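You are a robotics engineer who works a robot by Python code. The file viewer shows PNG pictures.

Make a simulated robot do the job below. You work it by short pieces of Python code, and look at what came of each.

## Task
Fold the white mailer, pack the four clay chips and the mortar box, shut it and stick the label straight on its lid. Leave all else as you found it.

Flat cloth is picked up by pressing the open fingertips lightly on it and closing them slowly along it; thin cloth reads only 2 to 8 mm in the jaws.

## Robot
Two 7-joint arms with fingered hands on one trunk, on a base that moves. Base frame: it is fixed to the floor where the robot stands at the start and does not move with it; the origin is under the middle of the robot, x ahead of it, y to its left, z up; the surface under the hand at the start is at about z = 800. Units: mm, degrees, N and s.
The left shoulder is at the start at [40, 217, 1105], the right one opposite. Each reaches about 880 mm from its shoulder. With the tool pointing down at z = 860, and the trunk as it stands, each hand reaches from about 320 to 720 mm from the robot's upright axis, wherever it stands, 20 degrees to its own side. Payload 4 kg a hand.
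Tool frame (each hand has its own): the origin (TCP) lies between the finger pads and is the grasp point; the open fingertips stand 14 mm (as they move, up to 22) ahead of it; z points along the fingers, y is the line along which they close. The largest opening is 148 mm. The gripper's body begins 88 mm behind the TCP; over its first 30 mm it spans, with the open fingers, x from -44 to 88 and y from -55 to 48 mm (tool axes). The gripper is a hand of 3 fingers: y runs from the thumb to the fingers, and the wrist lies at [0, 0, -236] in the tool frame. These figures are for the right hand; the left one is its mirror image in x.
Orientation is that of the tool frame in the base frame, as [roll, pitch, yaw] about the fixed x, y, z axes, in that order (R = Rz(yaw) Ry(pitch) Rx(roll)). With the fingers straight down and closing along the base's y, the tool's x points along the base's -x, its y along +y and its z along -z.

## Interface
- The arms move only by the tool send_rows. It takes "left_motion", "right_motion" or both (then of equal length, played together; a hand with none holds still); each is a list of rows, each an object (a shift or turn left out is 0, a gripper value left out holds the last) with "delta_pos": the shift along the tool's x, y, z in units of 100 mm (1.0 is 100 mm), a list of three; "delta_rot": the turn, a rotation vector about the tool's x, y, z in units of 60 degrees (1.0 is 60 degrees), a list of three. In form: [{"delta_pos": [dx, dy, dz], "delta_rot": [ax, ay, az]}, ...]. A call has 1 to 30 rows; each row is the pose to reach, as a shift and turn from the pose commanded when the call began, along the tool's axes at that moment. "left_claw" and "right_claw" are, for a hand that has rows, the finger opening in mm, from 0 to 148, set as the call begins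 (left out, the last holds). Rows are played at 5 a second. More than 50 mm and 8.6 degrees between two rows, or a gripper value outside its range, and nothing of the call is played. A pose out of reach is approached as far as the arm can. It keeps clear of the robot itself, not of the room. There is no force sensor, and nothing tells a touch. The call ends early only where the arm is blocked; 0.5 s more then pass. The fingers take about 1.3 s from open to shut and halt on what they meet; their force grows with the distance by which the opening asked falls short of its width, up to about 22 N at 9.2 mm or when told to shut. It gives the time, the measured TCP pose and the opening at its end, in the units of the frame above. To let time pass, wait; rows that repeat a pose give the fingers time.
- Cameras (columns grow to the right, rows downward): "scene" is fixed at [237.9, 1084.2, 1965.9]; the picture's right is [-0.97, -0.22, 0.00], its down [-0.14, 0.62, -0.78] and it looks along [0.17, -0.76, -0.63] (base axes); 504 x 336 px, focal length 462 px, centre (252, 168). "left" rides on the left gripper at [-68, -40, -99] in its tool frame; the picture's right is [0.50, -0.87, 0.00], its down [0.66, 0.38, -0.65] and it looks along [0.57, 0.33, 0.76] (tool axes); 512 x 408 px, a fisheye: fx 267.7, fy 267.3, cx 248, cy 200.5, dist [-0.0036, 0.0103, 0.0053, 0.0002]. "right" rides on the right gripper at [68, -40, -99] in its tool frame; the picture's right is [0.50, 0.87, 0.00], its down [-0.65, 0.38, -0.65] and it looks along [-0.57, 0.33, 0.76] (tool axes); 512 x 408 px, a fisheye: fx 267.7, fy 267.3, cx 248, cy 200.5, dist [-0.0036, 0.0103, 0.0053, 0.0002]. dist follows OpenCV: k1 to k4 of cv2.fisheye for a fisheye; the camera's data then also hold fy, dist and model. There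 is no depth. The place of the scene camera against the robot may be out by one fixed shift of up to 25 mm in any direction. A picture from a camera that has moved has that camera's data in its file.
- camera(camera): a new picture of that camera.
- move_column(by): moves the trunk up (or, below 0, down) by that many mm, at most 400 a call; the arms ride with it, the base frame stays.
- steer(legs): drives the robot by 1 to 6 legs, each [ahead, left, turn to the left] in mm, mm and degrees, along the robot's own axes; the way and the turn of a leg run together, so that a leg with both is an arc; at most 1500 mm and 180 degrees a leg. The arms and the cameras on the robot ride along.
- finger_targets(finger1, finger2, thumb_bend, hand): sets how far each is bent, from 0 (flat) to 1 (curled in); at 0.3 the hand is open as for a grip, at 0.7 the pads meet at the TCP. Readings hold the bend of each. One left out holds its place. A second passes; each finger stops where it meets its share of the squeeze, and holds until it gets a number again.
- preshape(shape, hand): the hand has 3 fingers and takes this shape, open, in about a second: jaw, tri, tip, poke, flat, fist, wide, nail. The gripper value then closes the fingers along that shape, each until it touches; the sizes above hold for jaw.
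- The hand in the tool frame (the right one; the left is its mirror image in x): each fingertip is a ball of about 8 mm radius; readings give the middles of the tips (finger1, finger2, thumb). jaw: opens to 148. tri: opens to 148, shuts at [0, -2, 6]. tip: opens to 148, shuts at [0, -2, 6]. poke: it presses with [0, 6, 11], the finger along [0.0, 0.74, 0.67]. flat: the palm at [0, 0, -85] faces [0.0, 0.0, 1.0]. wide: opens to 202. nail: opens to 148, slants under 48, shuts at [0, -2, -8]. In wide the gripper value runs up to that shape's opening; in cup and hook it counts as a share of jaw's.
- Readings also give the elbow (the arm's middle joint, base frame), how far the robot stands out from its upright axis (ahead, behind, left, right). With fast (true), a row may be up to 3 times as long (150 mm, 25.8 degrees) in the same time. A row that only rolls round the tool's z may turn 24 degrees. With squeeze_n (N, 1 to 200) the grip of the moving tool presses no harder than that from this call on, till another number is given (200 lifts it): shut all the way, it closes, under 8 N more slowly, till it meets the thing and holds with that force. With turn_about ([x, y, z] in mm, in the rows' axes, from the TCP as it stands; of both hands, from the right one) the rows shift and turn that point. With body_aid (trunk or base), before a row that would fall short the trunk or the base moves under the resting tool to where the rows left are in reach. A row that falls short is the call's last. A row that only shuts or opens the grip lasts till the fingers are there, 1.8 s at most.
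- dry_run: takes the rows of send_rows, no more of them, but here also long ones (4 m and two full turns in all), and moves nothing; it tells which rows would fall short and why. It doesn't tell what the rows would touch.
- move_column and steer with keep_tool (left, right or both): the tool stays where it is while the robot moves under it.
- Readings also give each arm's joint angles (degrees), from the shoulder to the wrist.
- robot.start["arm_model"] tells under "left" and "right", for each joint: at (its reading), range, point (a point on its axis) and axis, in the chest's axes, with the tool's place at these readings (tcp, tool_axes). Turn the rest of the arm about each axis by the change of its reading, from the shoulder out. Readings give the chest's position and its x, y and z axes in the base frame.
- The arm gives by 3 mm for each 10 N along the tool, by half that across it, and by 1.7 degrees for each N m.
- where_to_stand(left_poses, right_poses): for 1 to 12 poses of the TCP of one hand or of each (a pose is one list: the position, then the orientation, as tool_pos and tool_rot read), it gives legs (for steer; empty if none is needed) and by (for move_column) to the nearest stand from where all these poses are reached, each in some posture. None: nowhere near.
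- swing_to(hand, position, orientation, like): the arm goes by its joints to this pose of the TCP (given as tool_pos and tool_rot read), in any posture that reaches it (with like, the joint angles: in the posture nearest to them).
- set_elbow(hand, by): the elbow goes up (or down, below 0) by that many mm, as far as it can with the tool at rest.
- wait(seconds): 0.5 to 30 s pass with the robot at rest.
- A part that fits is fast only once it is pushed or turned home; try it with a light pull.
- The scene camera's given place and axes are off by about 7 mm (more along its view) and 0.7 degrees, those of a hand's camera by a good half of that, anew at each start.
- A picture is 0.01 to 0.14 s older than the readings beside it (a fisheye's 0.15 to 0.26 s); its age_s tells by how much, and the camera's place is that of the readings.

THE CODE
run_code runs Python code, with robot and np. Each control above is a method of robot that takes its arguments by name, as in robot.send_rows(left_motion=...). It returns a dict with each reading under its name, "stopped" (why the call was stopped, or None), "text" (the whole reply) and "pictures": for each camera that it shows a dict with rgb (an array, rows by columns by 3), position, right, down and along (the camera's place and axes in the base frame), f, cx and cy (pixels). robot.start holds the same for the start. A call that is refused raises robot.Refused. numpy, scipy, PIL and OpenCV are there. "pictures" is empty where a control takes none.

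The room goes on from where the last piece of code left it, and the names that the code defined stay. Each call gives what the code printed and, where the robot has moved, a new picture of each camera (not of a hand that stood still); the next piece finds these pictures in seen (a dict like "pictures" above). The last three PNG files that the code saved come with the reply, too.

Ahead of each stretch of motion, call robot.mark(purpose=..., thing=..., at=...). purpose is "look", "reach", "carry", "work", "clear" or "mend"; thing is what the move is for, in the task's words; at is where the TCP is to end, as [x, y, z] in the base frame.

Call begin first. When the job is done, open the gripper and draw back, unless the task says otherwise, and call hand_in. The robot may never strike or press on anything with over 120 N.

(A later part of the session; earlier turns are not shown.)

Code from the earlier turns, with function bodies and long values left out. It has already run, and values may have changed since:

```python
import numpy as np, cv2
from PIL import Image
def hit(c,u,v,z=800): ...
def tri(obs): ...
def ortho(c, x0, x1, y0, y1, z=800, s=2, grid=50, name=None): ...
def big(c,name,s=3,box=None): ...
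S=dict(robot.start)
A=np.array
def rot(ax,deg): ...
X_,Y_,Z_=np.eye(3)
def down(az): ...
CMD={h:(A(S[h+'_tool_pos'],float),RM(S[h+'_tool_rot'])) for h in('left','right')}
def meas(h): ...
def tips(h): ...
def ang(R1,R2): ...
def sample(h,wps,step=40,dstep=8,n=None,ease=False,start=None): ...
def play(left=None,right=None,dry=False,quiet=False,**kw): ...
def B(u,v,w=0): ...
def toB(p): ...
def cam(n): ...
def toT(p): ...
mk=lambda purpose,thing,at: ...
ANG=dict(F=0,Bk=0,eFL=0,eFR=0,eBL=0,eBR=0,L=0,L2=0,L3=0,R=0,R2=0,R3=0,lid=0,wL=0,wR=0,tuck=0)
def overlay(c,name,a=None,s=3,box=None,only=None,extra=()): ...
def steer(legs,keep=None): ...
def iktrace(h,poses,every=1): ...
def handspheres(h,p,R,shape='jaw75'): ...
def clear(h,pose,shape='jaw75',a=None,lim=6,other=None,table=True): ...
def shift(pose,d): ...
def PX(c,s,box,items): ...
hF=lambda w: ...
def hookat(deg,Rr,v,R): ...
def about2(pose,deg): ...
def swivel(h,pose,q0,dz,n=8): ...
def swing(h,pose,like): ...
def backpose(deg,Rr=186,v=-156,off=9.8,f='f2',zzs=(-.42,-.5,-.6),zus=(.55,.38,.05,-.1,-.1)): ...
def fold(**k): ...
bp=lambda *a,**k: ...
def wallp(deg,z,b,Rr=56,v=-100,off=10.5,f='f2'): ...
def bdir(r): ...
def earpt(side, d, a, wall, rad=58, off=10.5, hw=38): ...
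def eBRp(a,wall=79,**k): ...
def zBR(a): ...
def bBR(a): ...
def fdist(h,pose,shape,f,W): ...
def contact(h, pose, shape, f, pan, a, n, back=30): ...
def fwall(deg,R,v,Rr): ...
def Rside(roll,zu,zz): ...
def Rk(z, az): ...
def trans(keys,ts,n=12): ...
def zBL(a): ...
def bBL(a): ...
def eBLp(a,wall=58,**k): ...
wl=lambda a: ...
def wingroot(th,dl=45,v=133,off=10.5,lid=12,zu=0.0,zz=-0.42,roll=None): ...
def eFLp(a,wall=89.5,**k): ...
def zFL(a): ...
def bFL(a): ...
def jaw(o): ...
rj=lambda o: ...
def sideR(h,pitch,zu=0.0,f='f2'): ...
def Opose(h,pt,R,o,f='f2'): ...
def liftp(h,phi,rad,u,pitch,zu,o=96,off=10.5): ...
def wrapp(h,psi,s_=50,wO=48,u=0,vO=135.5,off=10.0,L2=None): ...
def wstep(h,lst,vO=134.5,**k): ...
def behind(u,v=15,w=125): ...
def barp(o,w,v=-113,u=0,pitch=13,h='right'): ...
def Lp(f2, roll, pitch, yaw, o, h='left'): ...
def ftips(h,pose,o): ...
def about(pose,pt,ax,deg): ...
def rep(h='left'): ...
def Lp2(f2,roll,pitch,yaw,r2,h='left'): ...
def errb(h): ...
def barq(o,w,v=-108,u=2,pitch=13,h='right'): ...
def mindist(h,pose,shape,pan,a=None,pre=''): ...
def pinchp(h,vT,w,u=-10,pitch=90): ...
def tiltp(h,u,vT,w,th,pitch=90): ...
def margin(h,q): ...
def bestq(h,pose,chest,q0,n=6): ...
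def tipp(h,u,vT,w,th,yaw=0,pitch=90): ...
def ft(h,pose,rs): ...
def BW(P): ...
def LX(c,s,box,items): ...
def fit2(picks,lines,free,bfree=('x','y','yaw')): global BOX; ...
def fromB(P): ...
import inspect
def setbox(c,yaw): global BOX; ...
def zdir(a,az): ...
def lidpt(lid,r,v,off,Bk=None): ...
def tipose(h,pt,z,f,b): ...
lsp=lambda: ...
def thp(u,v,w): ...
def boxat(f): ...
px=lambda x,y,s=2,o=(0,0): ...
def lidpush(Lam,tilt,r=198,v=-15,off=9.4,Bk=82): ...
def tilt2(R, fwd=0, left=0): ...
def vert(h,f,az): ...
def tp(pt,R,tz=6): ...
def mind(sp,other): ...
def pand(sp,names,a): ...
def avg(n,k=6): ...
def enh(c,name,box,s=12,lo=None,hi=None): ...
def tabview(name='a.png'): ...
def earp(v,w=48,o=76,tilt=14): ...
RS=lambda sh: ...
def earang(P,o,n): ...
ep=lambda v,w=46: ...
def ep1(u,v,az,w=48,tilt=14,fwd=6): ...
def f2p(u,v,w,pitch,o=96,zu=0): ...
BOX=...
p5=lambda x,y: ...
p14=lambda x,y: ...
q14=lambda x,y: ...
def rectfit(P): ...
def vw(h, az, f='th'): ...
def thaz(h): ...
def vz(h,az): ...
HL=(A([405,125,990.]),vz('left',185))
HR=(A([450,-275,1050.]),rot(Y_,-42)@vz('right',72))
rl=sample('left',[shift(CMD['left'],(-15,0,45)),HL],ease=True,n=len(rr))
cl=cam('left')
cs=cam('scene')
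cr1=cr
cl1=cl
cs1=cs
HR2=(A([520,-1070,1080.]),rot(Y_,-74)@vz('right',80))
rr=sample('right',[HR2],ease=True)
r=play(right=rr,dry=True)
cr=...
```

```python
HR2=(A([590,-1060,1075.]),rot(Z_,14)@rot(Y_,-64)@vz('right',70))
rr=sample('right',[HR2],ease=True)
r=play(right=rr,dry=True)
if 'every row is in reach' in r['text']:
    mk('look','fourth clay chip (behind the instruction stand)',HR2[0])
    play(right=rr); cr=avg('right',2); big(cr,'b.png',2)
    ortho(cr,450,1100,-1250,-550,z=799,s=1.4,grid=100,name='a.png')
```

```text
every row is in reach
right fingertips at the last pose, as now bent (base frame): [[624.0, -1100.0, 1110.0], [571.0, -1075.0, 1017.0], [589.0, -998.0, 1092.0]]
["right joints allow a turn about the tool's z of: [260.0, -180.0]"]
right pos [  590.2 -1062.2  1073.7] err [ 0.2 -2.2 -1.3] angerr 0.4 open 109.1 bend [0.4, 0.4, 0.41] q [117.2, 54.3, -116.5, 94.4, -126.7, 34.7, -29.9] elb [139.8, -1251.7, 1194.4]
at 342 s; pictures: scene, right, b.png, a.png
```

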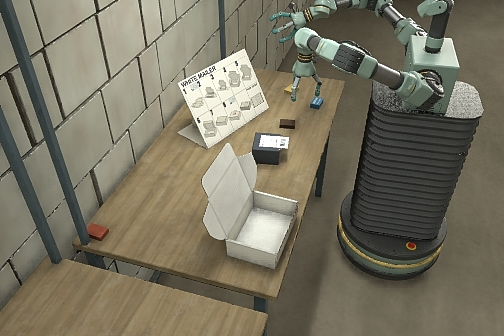

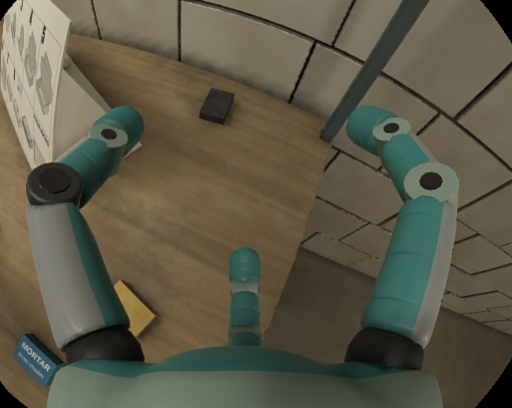

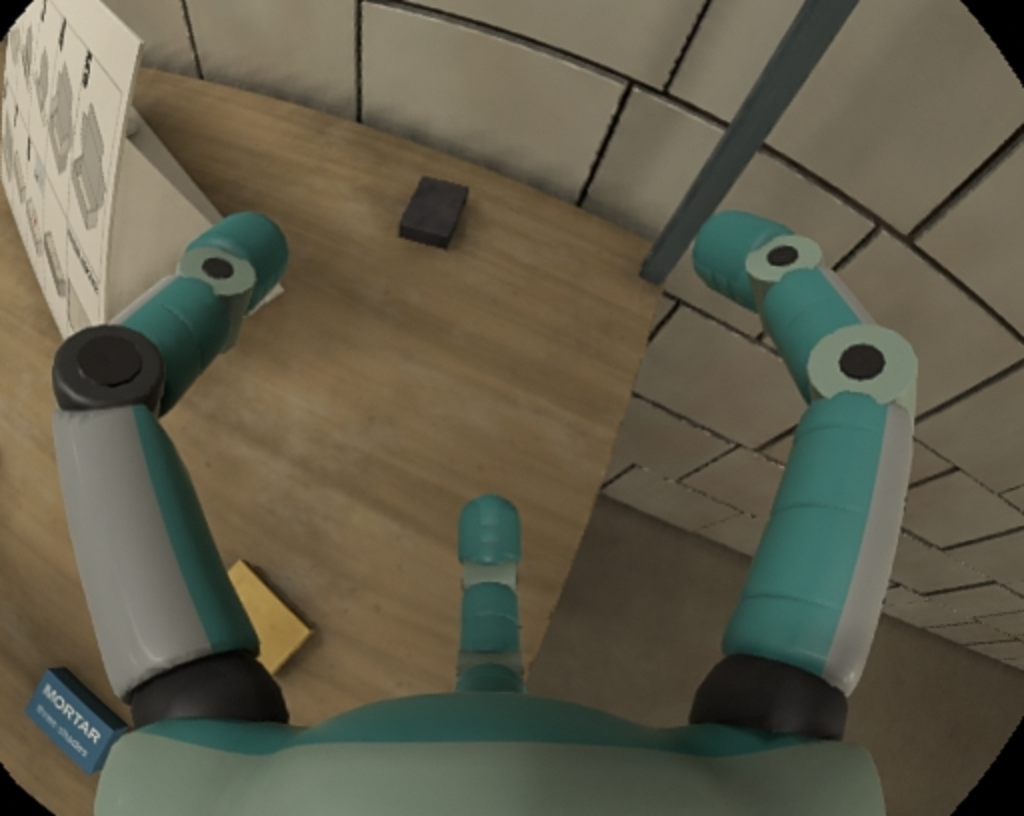

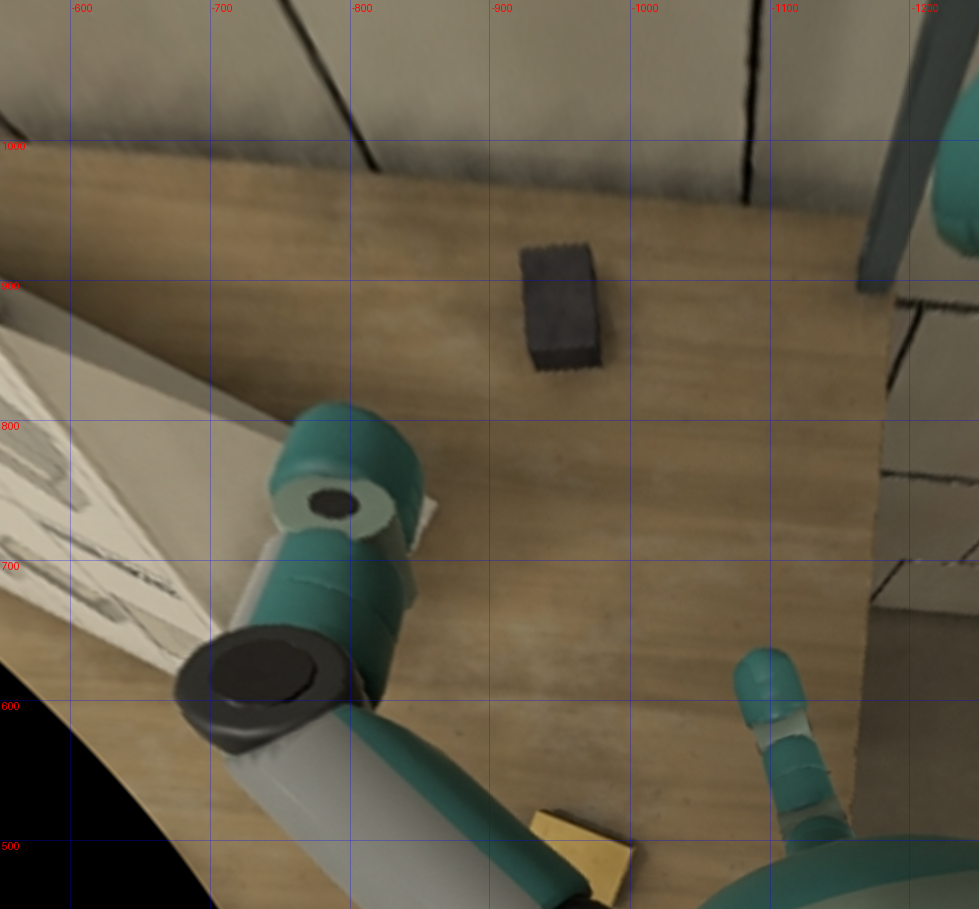

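```python
cr2=cr
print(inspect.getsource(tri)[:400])
for z in (815,820,825):
    print('z',z)
    cB=rectfit([hit(cl1,*px(*p),z) for p in((412,112),(458,183),(355,250),(305,190))])
    cY=rectfit([hit(cr1,*px(*p),z) for p in((324,270),(409,321),(373,378),(288,327))])
    cD=rectfit([hit(cr2,*px(*p),z) for p in((422,177),(469,188),(447,236),(399,224))])
print('dark bottom',hit(cr2,*px(399,237),799),hit(cr2,*px(445,248),799))
enh(cr2,'a.png',(0,325,75,395),12); enh(cs1,'b.png',(300,88,332,118),24); enh(cr1,'c.png',(80,220,130,280),12)
```

```text
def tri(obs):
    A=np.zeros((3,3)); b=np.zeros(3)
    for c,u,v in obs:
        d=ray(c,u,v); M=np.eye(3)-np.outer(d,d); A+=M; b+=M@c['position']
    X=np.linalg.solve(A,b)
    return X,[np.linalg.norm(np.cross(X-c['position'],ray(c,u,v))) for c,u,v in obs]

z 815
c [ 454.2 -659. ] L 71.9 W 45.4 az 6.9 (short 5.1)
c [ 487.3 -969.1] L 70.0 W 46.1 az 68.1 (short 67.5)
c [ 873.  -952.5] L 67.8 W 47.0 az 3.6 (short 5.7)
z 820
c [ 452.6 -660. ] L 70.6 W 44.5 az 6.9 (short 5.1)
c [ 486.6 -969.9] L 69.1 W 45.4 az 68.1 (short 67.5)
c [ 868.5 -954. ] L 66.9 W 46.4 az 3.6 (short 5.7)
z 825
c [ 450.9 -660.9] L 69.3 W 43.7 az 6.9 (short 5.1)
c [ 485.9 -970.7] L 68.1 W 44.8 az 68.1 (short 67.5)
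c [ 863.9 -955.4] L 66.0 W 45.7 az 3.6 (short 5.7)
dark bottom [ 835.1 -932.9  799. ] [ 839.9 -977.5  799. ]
at 342 s; pictures: a.png, b.png, c.png
```

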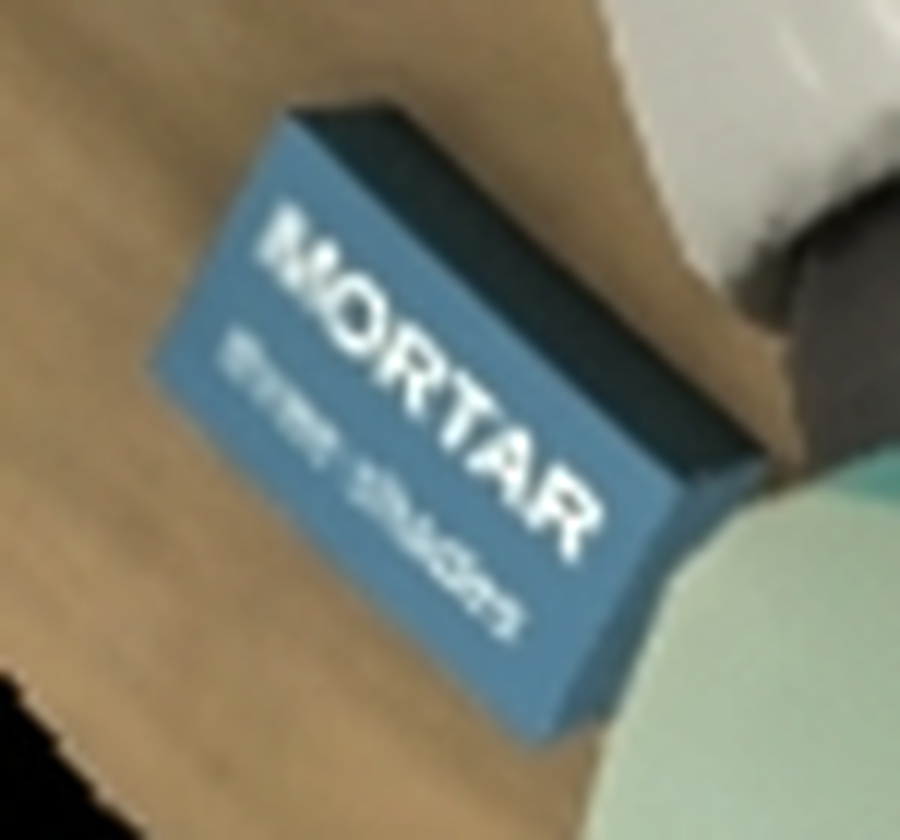

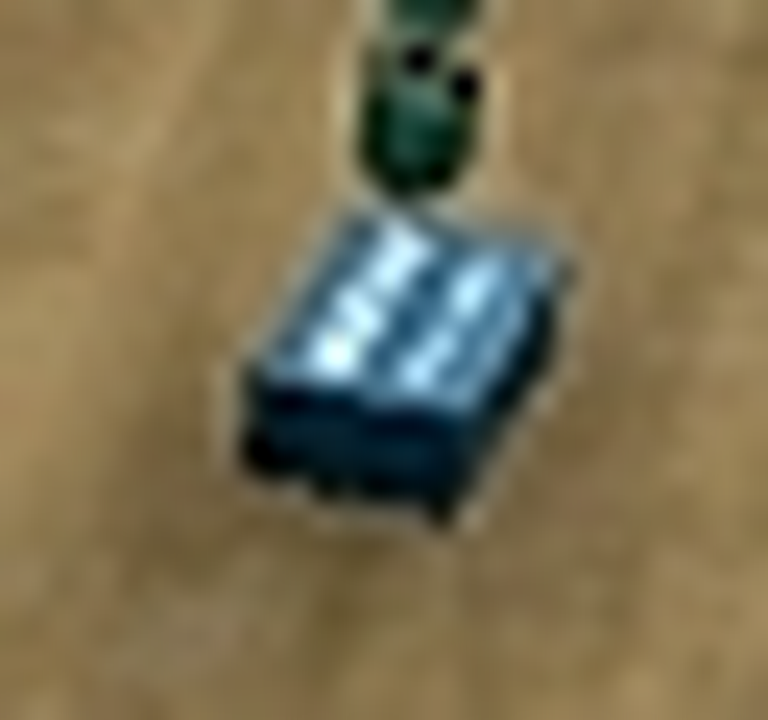

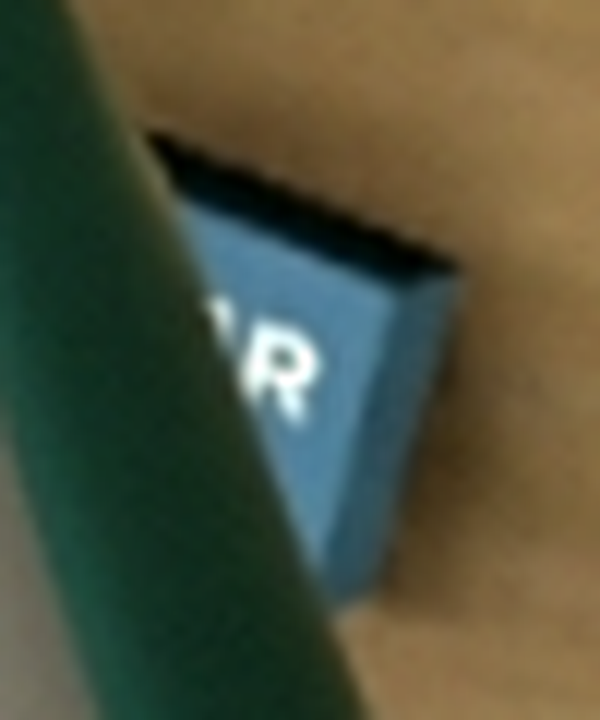

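```python
m12=lambda x,y: px(x,y,12,(0,325))
print('bottom',hit(cr2,*m12(385,100),799),hit(cr2,*m12(768,460),799))
for z in (822,827,832):
    print(z,hit(cr2,*m12(288,112),z),hit(cr2,*m12(686,484),z)); cM=rectfit([hit(cr2,*m12(*p),z) for p in((288,112),(686,484),(540,750),(145,372))])
GL=(A([452.6,-660,811+6.]),vz('left',186)); GR=(A([486.6,-970,811+6.]),vz('right',68))
hl=shift(GL,(0,0,50)); hr=shift(GR,(0,0,50))
rr=sample('right',[(A([500,-985,950.]),rot(Y_,-12)@GR[1]),hr],ease=True); rl=sample('left',[hl],ease=True,n=len(rr))
r=play(left=rl,right=rr,dry=True)
if 'every row is in reach' in r['text']:
    mk('reach','brown and yellow clay chips',GR[0])
    play(left=rl,right=rr,left_claw=108,right_claw=108)
    cl=cam('left'); cr=cam('right')
    a=ortho(cl,370,540,-750,-570,z=820,s=4,grid=10); b=ortho(cr,400,570,-1060,-880,z=820,s=4,grid=10)
    im=Image.new('RGB',(a.width*2,a.height)); im.paste(a,(0,0)); im.paste(b,(a.width,0)); im.save('a.png')
```

```text
bottom [ 374.8 -826.1  799. ] [ 360.7 -895.2  799. ]
822 [ 374.6 -826.9  822. ] [ 362.  -895.8  822. ]
c [ 346.3 -857. ] L 70.4 W 44.9 az 79.6 (short 78.9)
827 [ 376.8 -830.1  827. ] [ 364.3 -898.1  827. ]
c [ 348.8 -859.8] L 69.5 W 44.3 az 79.6 (short 78.9)
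832 [ 378.9 -833.2  832. ] [ 366.6 -900.4  832. ]
c [ 351.3 -862.6] L 68.5 W 43.7 az 79.6 (short 78.9)
every row is in reach
left fingertips at the last pose, as now bent (base frame): [[489.0, -707.0, 862.0], [478.0, -604.0, 861.0], [393.0, -665.0, 862.0]]
right fingertips at the last pose, as now bent (base frame): [[526.0, -1019.0, 861.0], [424.0, -978.0, 861.0], [510.0, -911.0, 861.0]]
["left joints allow a turn about the tool's z of: [20.0, -320.0]", "right joints allow a turn about the tool's z of: [230.0, -110.0]"]
left pos [ 452.5 -658.2  867.3] err [-0.1  1.8  0.3] angerr 0.3 open 106.2 bend [0.41, 0.41, 0.41] q [105.4, 16.8, -117.5, 78.0, -94.3, 84.5, -144.4] elb [267.8, -458.6, 1187.3]
right pos [ 484.3 -967.9  867.2] err [-2.3  2.1  0.2] angerr 0.3 open 109.0 bend [0.4, 0.41, 0.4] q [108.2, 25.4, -126.6, 72.4, -88.2, 82.2, -54.3] elb [251.1, -1104.0, 1192.4]
at 345 s; pictures: scene, right, left, a.png
```

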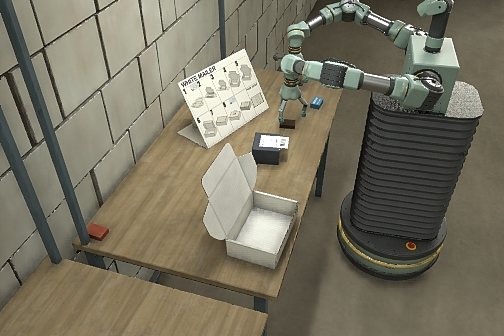

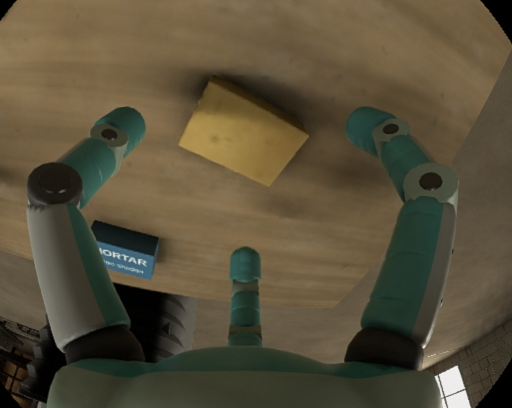

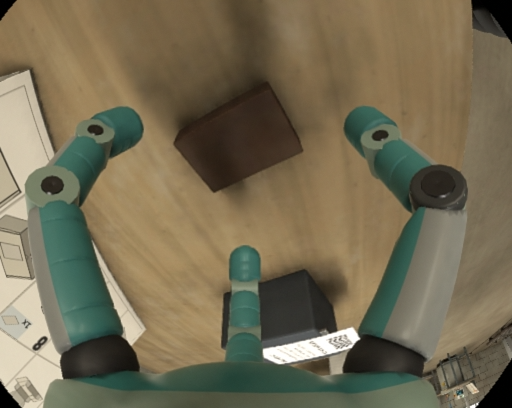

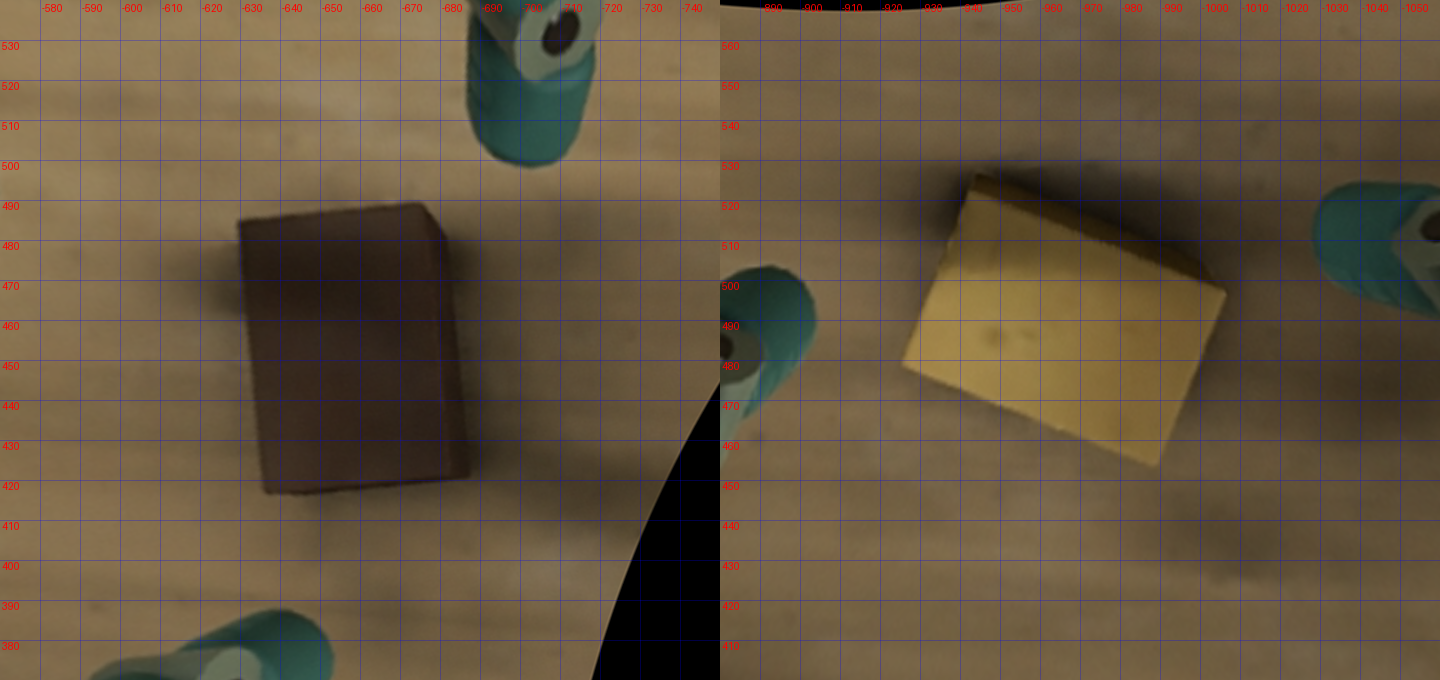

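```python
def gpose(h,c,az,z=817.5,d=6):
    a=np.radians(az); return (A([c[0]+d*np.cos(a),c[1]+d*np.sin(a),z]),vz(h,az))
def comp(h,P): return shift(P,-(meas(h)[0]-CMD[h][0])*A([1,1,0.5]))
GL=comp('left',gpose('left',(452.9,-655.6),185.5)); GR=comp('right',gpose('right',(487.9,-966),68.3))
rl=sample('left',[shift(GL,(0,0,22)),GL],n=3,ease=True); rr=sample('right',[shift(GR,(0,0,22)),GR],n=3,ease=True)
mk('reach','brown and yellow clay chips',GL[0])
play(left=rl,right=rr,left_claw=88,right_claw=88,quiet=True); print(tips('left'),tips('right'))
play(left=[GL],right=[GR],left_claw=0,right_claw=0,squeeze_n=12)
print(tips('left'),tips('right'))
cl=cam('left'); cr=cam('right'); big(cl,'a.png',2); big(cr,'b.png',2)
```

```text
[[ 473.7 -694.6  811.8]
 [ 466.7 -614.1  811.2]
 [ 395.8 -661.2  811.1]] [[  521.1 -1002.    813.7]
 [  442.7  -970.2   813.9]
 [  510.8  -915.3   813.1]]
["left joints allow a turn about the tool's z of: [30.0, -320.0]", "right joints allow a turn about the tool's z of: [230.0, -110.0]"]
left pos [ 447.1 -656.9  817.4] err [0.1 1.1 0. ] angerr 0.2 open 48.6 bend [0.57, 0.56, 0.58] q [100.6, 16.8, -118.4, 78.9, -96.8, 79.9, -141.1] elb [272.1, -454.1, 1154.6]
right pos [ 491.2 -963.9  819.1] err [-1.2 -1.4  1.7] angerr 0.4 open 51.2 bend [0.58, 0.56, 0.57] q [102.4, 23.8, -126.2, 69.3, -89.1, 78.1, -53.0] elb [262.6, -1094.3, 1157.6]
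[[ 464.7 -684.1  811.4]
 [ 460.5 -625.7  812.1]
 [ 418.3 -659.6  812.8]] [[ 511.5 -987.2  814. ]
 [ 455.9 -968.1  814.9]
 [ 502.1 -935.9  814. ]]
at 349 s; pictures: scene, right, left, a.png, b.png
```

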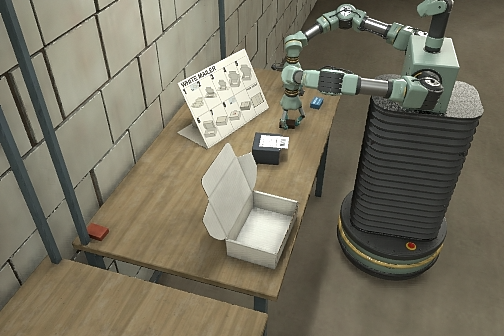

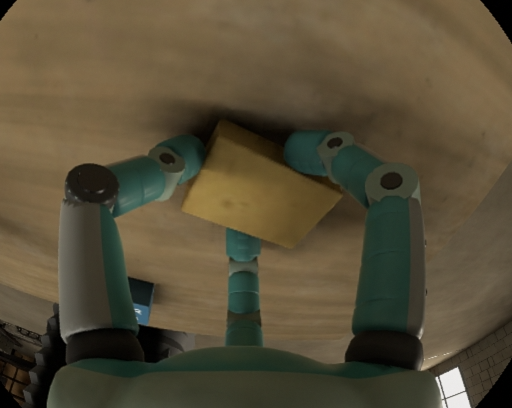

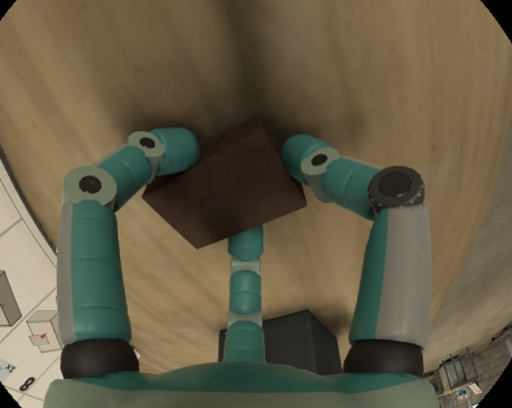

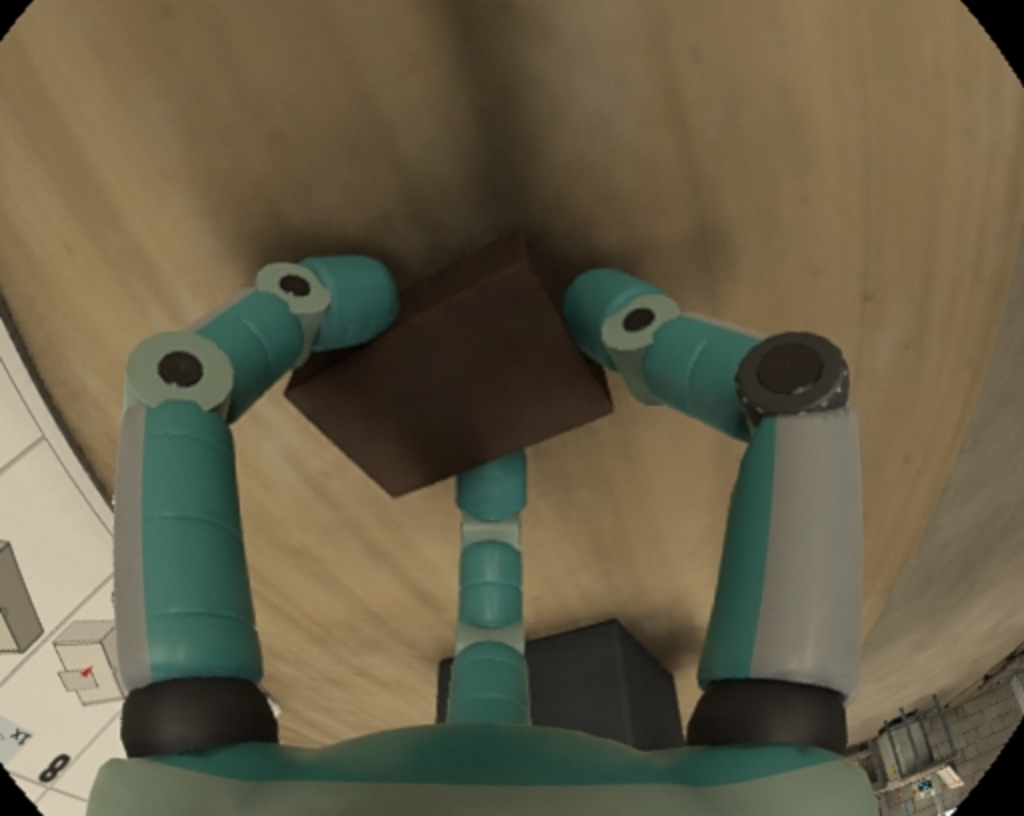

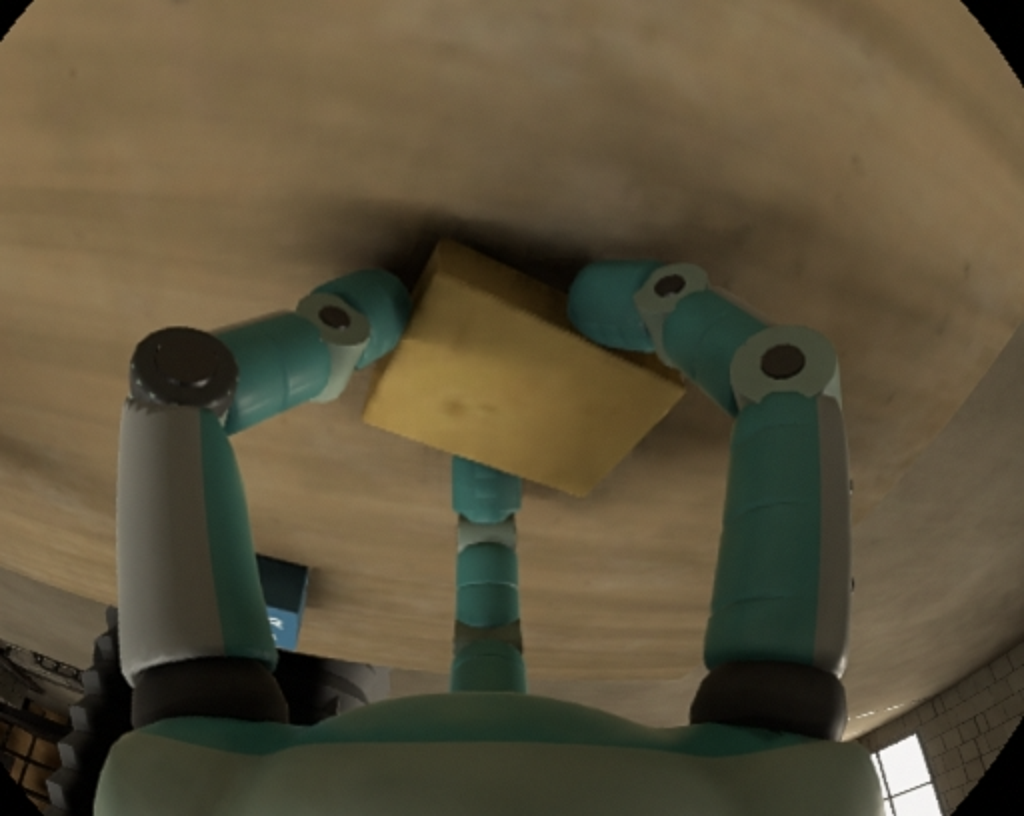

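```python
def held(h,c,corners,ztop):
    # place of a held slab's centre in the tool frame from its top corners in the hand camera
    p,R=meas(h); P=A([hit(c,*px(*q),ztop) for q in corners]); cc=rectfit(P); return R.T@(np.r_[cc,ztop]-p)
oB=held('left',cl,((524,258),(613,411),(396,497),(285,394)),820.5); oY=held('right',cr,((441,274),(686,391),(585,497),(363,421)),820.5); print(oB,oY)
TL=(A([392,-690,965.]),vz('left',178)); TR=(A([385,-950,965.]),vz('right',5))
rr=sample('right',[shift(CMD['right'],(0,0,35)),TR],ease=True); rl=sample('left',[shift(CMD['left'],(0,0,35)),TL],ease=True,n=len(rr))
r=play(left=rl,right=rr,dry=True)
if 'every row is in reach' in r['text']:
    mk('carry','brown and yellow clay chips to the mailer',B(36,46,20))
    play(left=rl,right=rr); cl=cam('left'); cr=cam('right')
```

```text
c [ 454.3 -658.6] L 66.3 W 45.9 az 5.9 (short 5.6)
c [ 485.8 -972.7] L 67.5 W 46.4 az 70.3 (short 69.7)
[-2.3  7.  -3.1] [-1.7 10.1 -1.3]
every row is in reach
left fingertips at the last pose, as now bent (base frame): [[407.0, -718.0, 960.0], [410.0, -659.0, 961.0], [364.0, -687.0, 961.0]]
right fingertips at the last pose, as now bent (base frame): [[373.0, -979.0, 960.0], [365.0, -920.0, 959.0], [415.0, -947.0, 960.0]]
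["left joints allow a turn about the tool's z of: [20.0, -320.0]", "right joints allow a turn about the tool's z of: [150.0, -190.0]"]
left pos [ 394.2 -689.9  965.4] err [2.2 0.1 0.4] angerr 0.4 open 48.3 bend [0.56, 0.56, 0.58] q [116.9, 17.1, -113.1, 89.5, -90.8, 91.8, -145.6] elb [243.2, -454.6, 1251.7]
right pos [ 385.2 -949.7  963.7] err [ 0.2  0.3 -1.3] angerr 0.3 open 50.3 bend [0.57, 0.55, 0.58] q [125.3, 32.5, -126.0, 98.8, -87.5, 86.3, 22.6] elb [196.5, -1146.5, 1274.5]
at 351 s; pictures: scene, right, left
```

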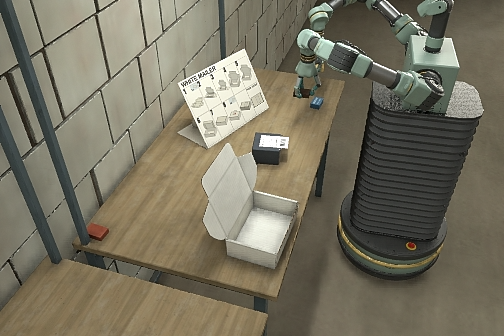

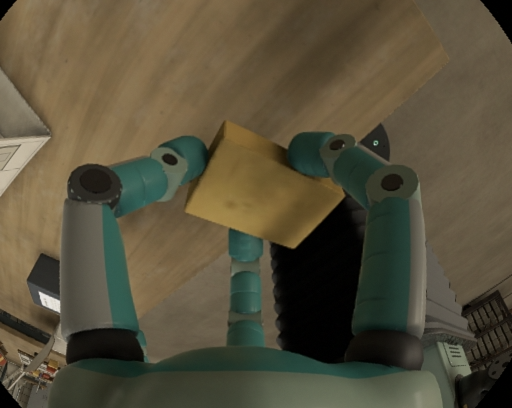

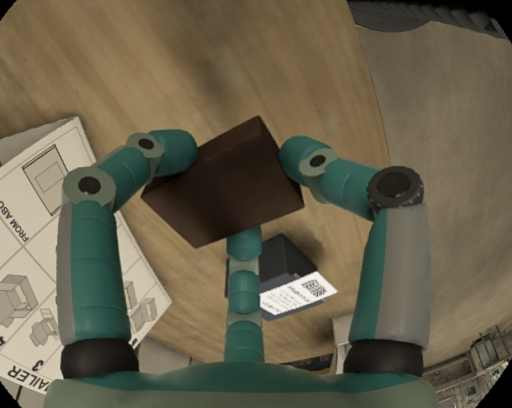

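```python
steer([[12,755,0]])
for h in CMD: CMD[h]=meas(h)
ANG.update(R=90,L2=88,L3=92,R2=88,R3=92,F=86,Bk=86,lid=-17)
cl=cam('left'); cr=cam('right'); cs=cam('scene'); overlay(cl,'a.png',s=2); overlay(cr,'b.png',s=2)
```

```text
base [-104.2   -4.    -0.7] None
left pos [412.2  50.6 965. ] err [ 4.2 -1.2  0. ] angerr 0.3 open 47.5 bend [0.56, 0.56, 0.59] q [116.9, 17.2, -113.1, 89.6, -90.8, 91.8, -145.6] elb [266.4, 289.4, 1253.2]
right pos [ 399.3 -209.2  963.9] err [ 3.3 -1.2 -1.1] angerr 0.4 open 49.2 bend [0.57, 0.55, 0.58] q [125.2, 32.5, -126.0, 98.7, -87.5, 86.3, 22.5] elb [203.5, -400.4, 1274.7]
at 356 s; pictures: scene, right, left, a.png, b.png
```

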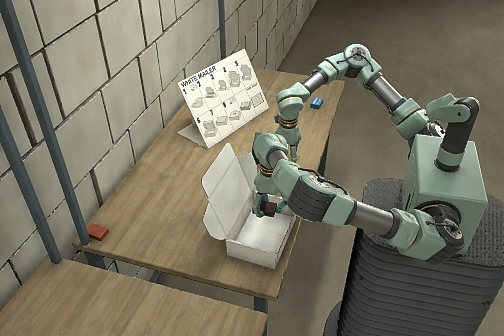

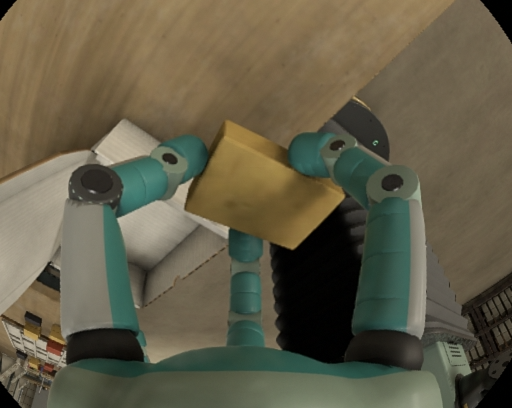

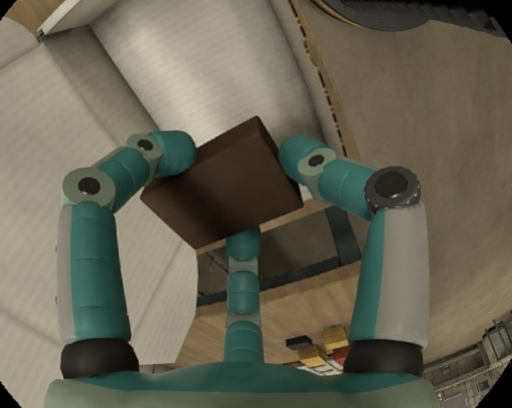

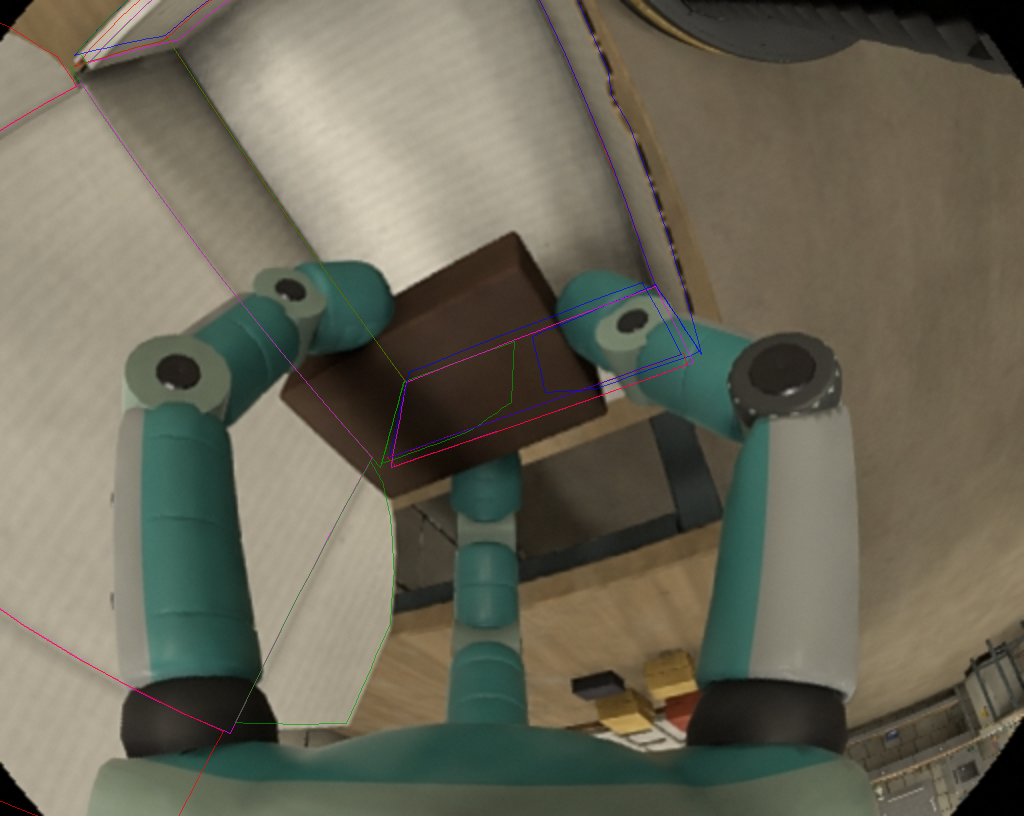

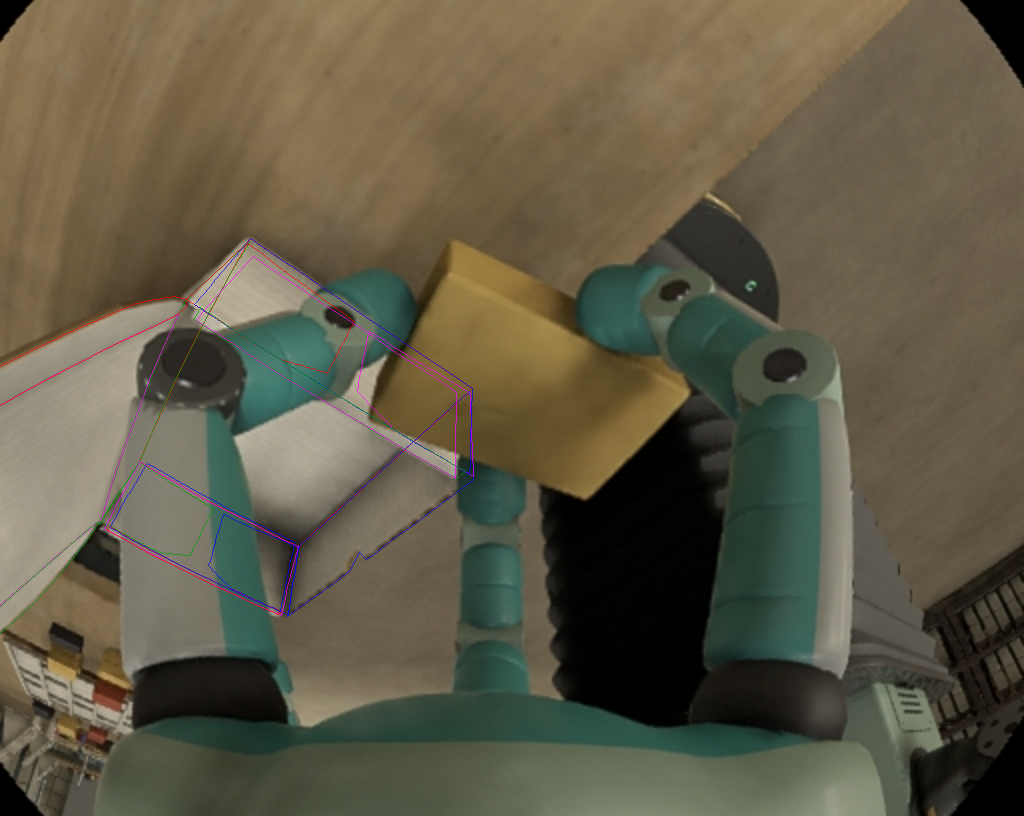

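```python
def putpose(h,uv,azb,off,z):
    R=vz(h,BOX['yaw']+azb); p=B(uv[0],uv[1],0)-R@A([off[0],off[1],0]); p[2]=z; return (p,R)
PL=putpose('left',(38,44),180,oB,819)
rl=sample('left',[shift(PL,(0,0,100)),shift(PL,(0,0,25)),PL],ease=True,step=35)
for P in rl: print(toB(P[0]),clear('left',P,jaw(52),lim=8,table=False))
r=play(left=rl,dry=True)
if 'every row is in reach' in r['text']:
    mk('carry','brown clay chip',PL[0])
    play(left=rl); cl=cam('left'); overlay(cl,'a.png',s=2)
```

```text
[ -5.6  32.9 151.8] 
[ 19.1  41.9 129.7] 
[ 31.   46.3 101.3] 
[31.  46.3 67. ] 
[31.  46.3 32.7] f21/L3:8 f21/L2:8
[31.  46.3 19. ] f1tip/base:3 f2tip/base:3 thtip/base:3 f12/base:7 f22/base:7 th2/base:7 f21/L3:8
every row is in reach
left fingertips at the last pose, as now bent (base frame): [[478.0, 31.0, 814.0], [487.0, 89.0, 814.0], [437.0, 66.0, 815.0]]
["left joints allow a turn about the tool's z of: [20.0, -330.0]"]
left pos [462.9  60.7 820.4] err [-2.8 -1.5  1.4] angerr 0.6 open 47.3 bend [0.56, 0.56, 0.59] q [100.6, 14.2, -117.8, 78.1, -97.0, 80.6, -151.3] elb [299.1, 268.3, 1154.6]
at 357 s; pictures: scene, left, a.png
```

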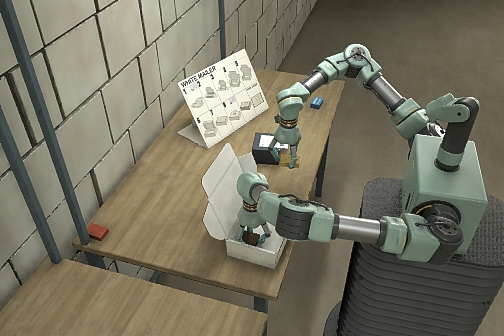

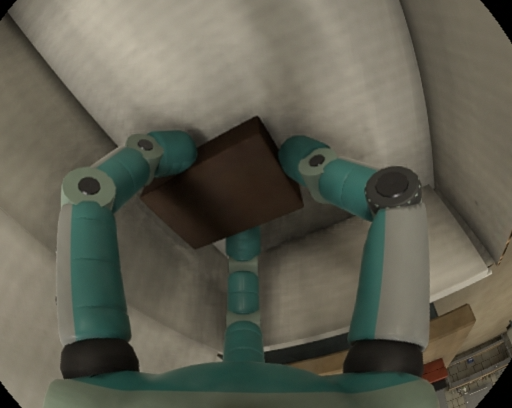

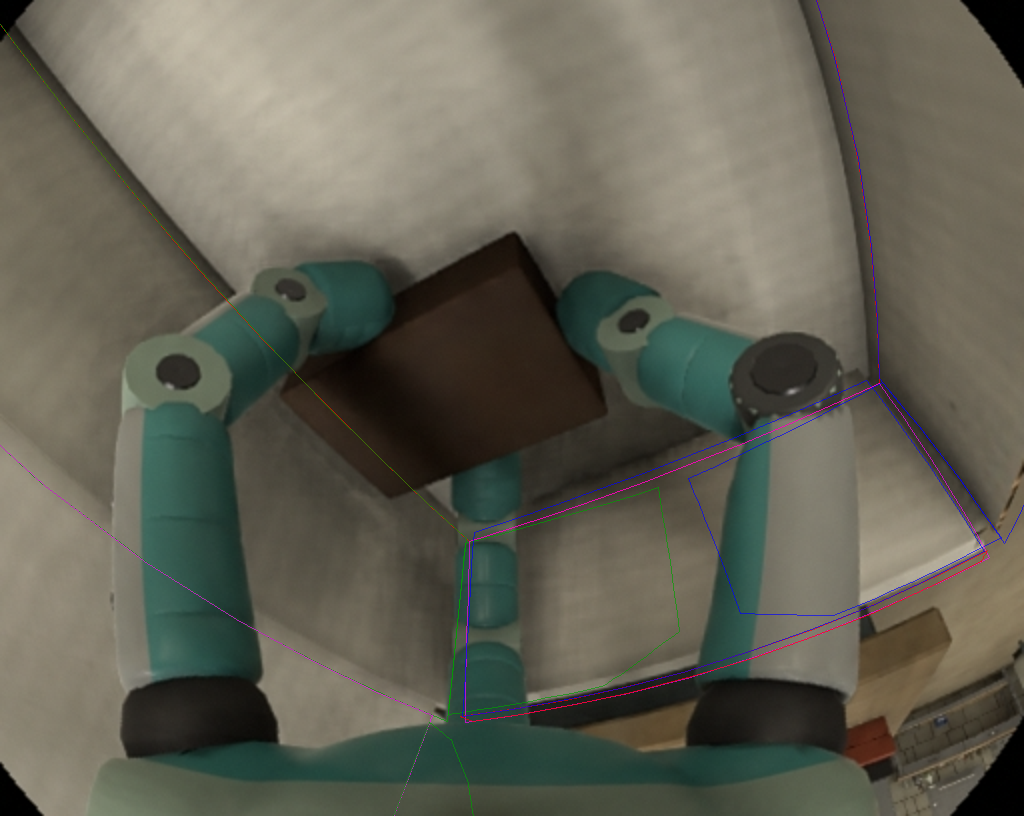

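```python
mk('clear','brown clay chip',shift(PL,(-40,130,150))[0])
PL2=shift(PL,(0,-1,-1.5))
play(left=[PL2,PL2],left_claw=70,quiet=True); print(S['left_opening'])
if S['left_opening']>62:
    outL=(A([400,200,975.]),vz('left',184))
    rl=sample('left',[shift(PL2,(0,0,45)),shift(PL2,(-12,8,100)),outL],ease=True)
    PR=putpose('right',(-28,-1),0,oY,820)
    rr=sample('right',[shift(PR,(-5,-60,125)),shift(PR,(0,0,95)),shift(PR,(0,0,25)),PR],ease=True,step=35)
    rr=[CMD['right']]*3+rr
    for i,P in enumerate(rr): print(toB(P[0]),clear('right',P,jaw(52),lim=8,table=False,other=handspheres('left',*rl[min(i,len(rl)-1)],jaw(70))))
    r=play(left=rl,right=rr,dry=True)
    if 'every row is in reach' in r['text']:
        mk('carry','yellow clay chip',PR[0])
        play(left=rl,right=rr); cr=cam('right'); overlay(cr,'a.png',s=2)
```

```text
67.9
[   2.8 -231.7  163.9] 
[   2.8 -231.7  163.9] 
[   2.8 -231.7  163.9] 
[   0.8 -211.9  161.7] 
[  -2.6 -179.   158. ] 
[  -6.  -146.1  154.3] 
[  -9.3 -113.1  150.6] 
[-12.7 -80.2 146.9] 
[-15.3 -48.8 138. ] 
[-17.  -19.  123.1] 
[-17.9  -2.7  99.9] 
[-17.9  -2.7  66.6] 
[-17.9  -2.7  33.3] 
[-17.9  -2.7  20. ] f1tip/base:4 f2tip/base:4 thtip/base:4
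every row is in reach
left fingertips at the last pose, as now bent (base frame): [[424.0, 165.0, 970.0], [418.0, 239.0, 970.0], [359.0, 197.0, 971.0]]
right fingertips at the last pose, as now bent (base frame): [[389.0, -4.0, 815.0], [396.0, 54.0, 815.0], [438.0, 17.0, 815.0]]
["left joints allow a turn about the tool's z of: [20.0, -320.0]", "right joints allow a turn about the tool's z of: [110.0, -220.0]"]
left pos [398.6 201.8 974.6] err [-1.4  1.8 -0.4] angerr 0.2 open 70.6 bend [0.51, 0.51, 0.51] q [122.7, 37.2, -119.1, 100.0, -94.5, 94.1, -149.6] elb [210.5, 406.3, 1256.5]
right pos [409.4  21.9 820.7] err [-1.1  1.5  0.7] angerr 0.2 open 48.9 bend [0.57, 0.55, 0.58] q [103.7, 0.9, -120.6, 80.7, -90.7, 74.9, 57.2] elb [292.7, -208.0, 1177.4]
at 362 s; pictures: scene, right, left, a.png
```

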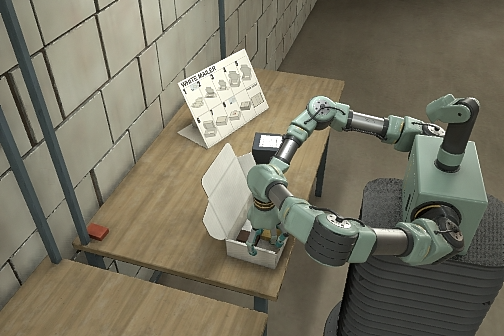

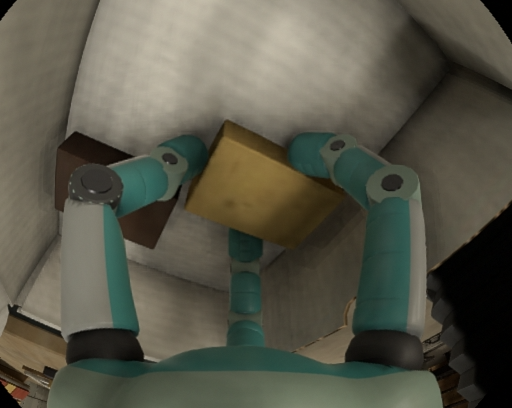

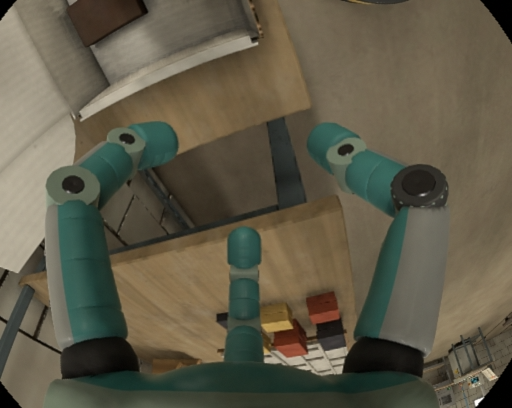

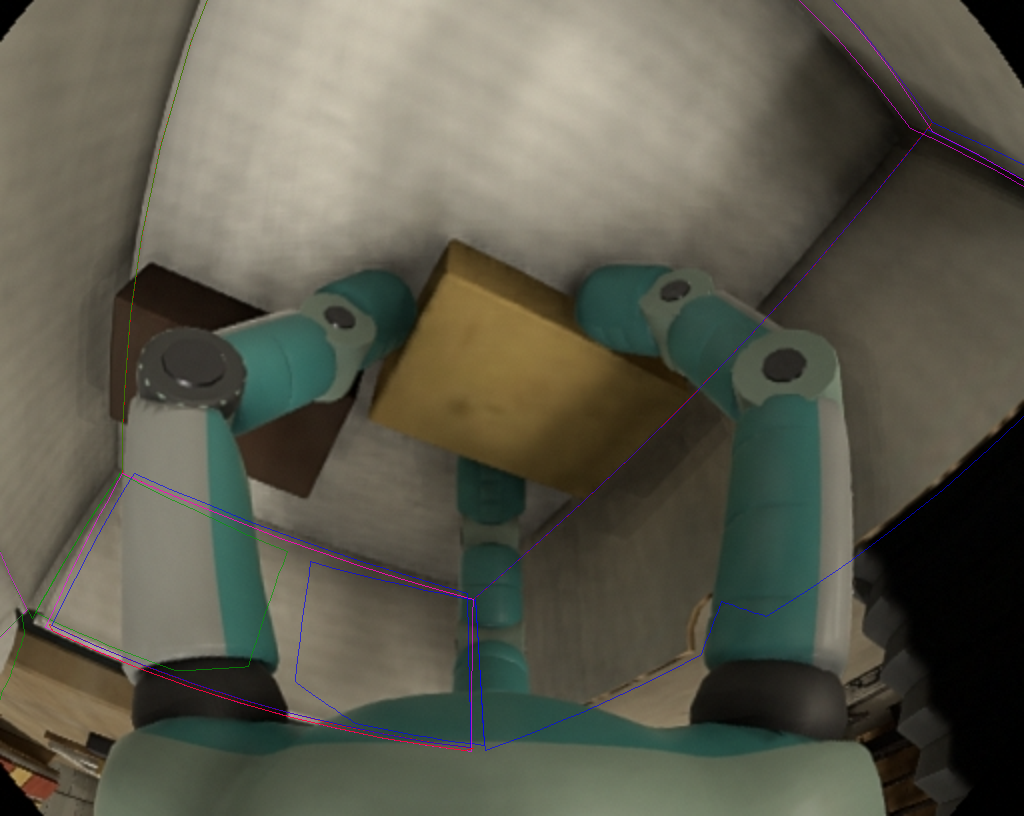

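```python
mk('clear','yellow clay chip',[350,-100,965])
PR2=shift(PR,(0,0,-1.5))
play(right=[PR2,PR2],right_claw=70,quiet=True); print(S['right_opening'])
if S['right_opening']>62:
    outR=(A([355,-40,965.]),vz('right',60))
    rr=sample('right',[shift(PR2,(0,0,45)),(PR2[0]+A([-8,-5,100]),vz('right',0)),outR],ease=True)
    for P in rr: print(toB(P[0]),clear('right',P,jaw(75),lim=8,table=False,other=handspheres('left',*CMD['left'],jaw(70))))
    play(right=rr[:3],quiet=True); play(right=rr[3:],right_claw=105)
    cr=cam('right'); overlay(cr,'a.png',s=2)
print('leg foot',[ (hit(cs1,*px(*p,1),0)[:2],toT(hit(cs1,*px(*p,1),0))[:2]) for p in((315,195),(321,197))]); big(cs1,'b.png',6,box=(300,130,460,290))
```

```text
69.7
[-17.9  -2.7  40.4] 
[-19.6  -4.1  76.6] 
[-24.3  -8.1 112.5] 
[-29.1 -15.  123.2] 
[-33.9 -22.4 128.9] 
[-38.6 -29.9 134.5] 
[-43.4 -37.4 140.2] 
[-48.2 -44.9 145.8] 
[-53.  -52.3 151.4] 
[-57.8 -59.8 157.1] 
[-62.5 -67.3 162.7] 
[-64.4 -70.2 165. ] 
["right joints allow a turn about the tool's z of: [200.0, -160.0]"]
right pos [355.2 -40.5 965.8] err [ 0.2 -0.5  0.8] angerr 0.4 open 100.2 bend [0.42, 0.42, 0.44] q [121.2, 14.2, -114.3, 100.4, -86.4, 84.3, -10.1] elb [247.9, -289.4, 1280.6]
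leg foot [(array([  320.5, -1111.1]), array([ -184.7, -1104.6])), (array([  281.6, -1100.7]), array([ -224.3, -1097.4]))]
at 367 s; pictures: scene, right, a.png, b.png
```

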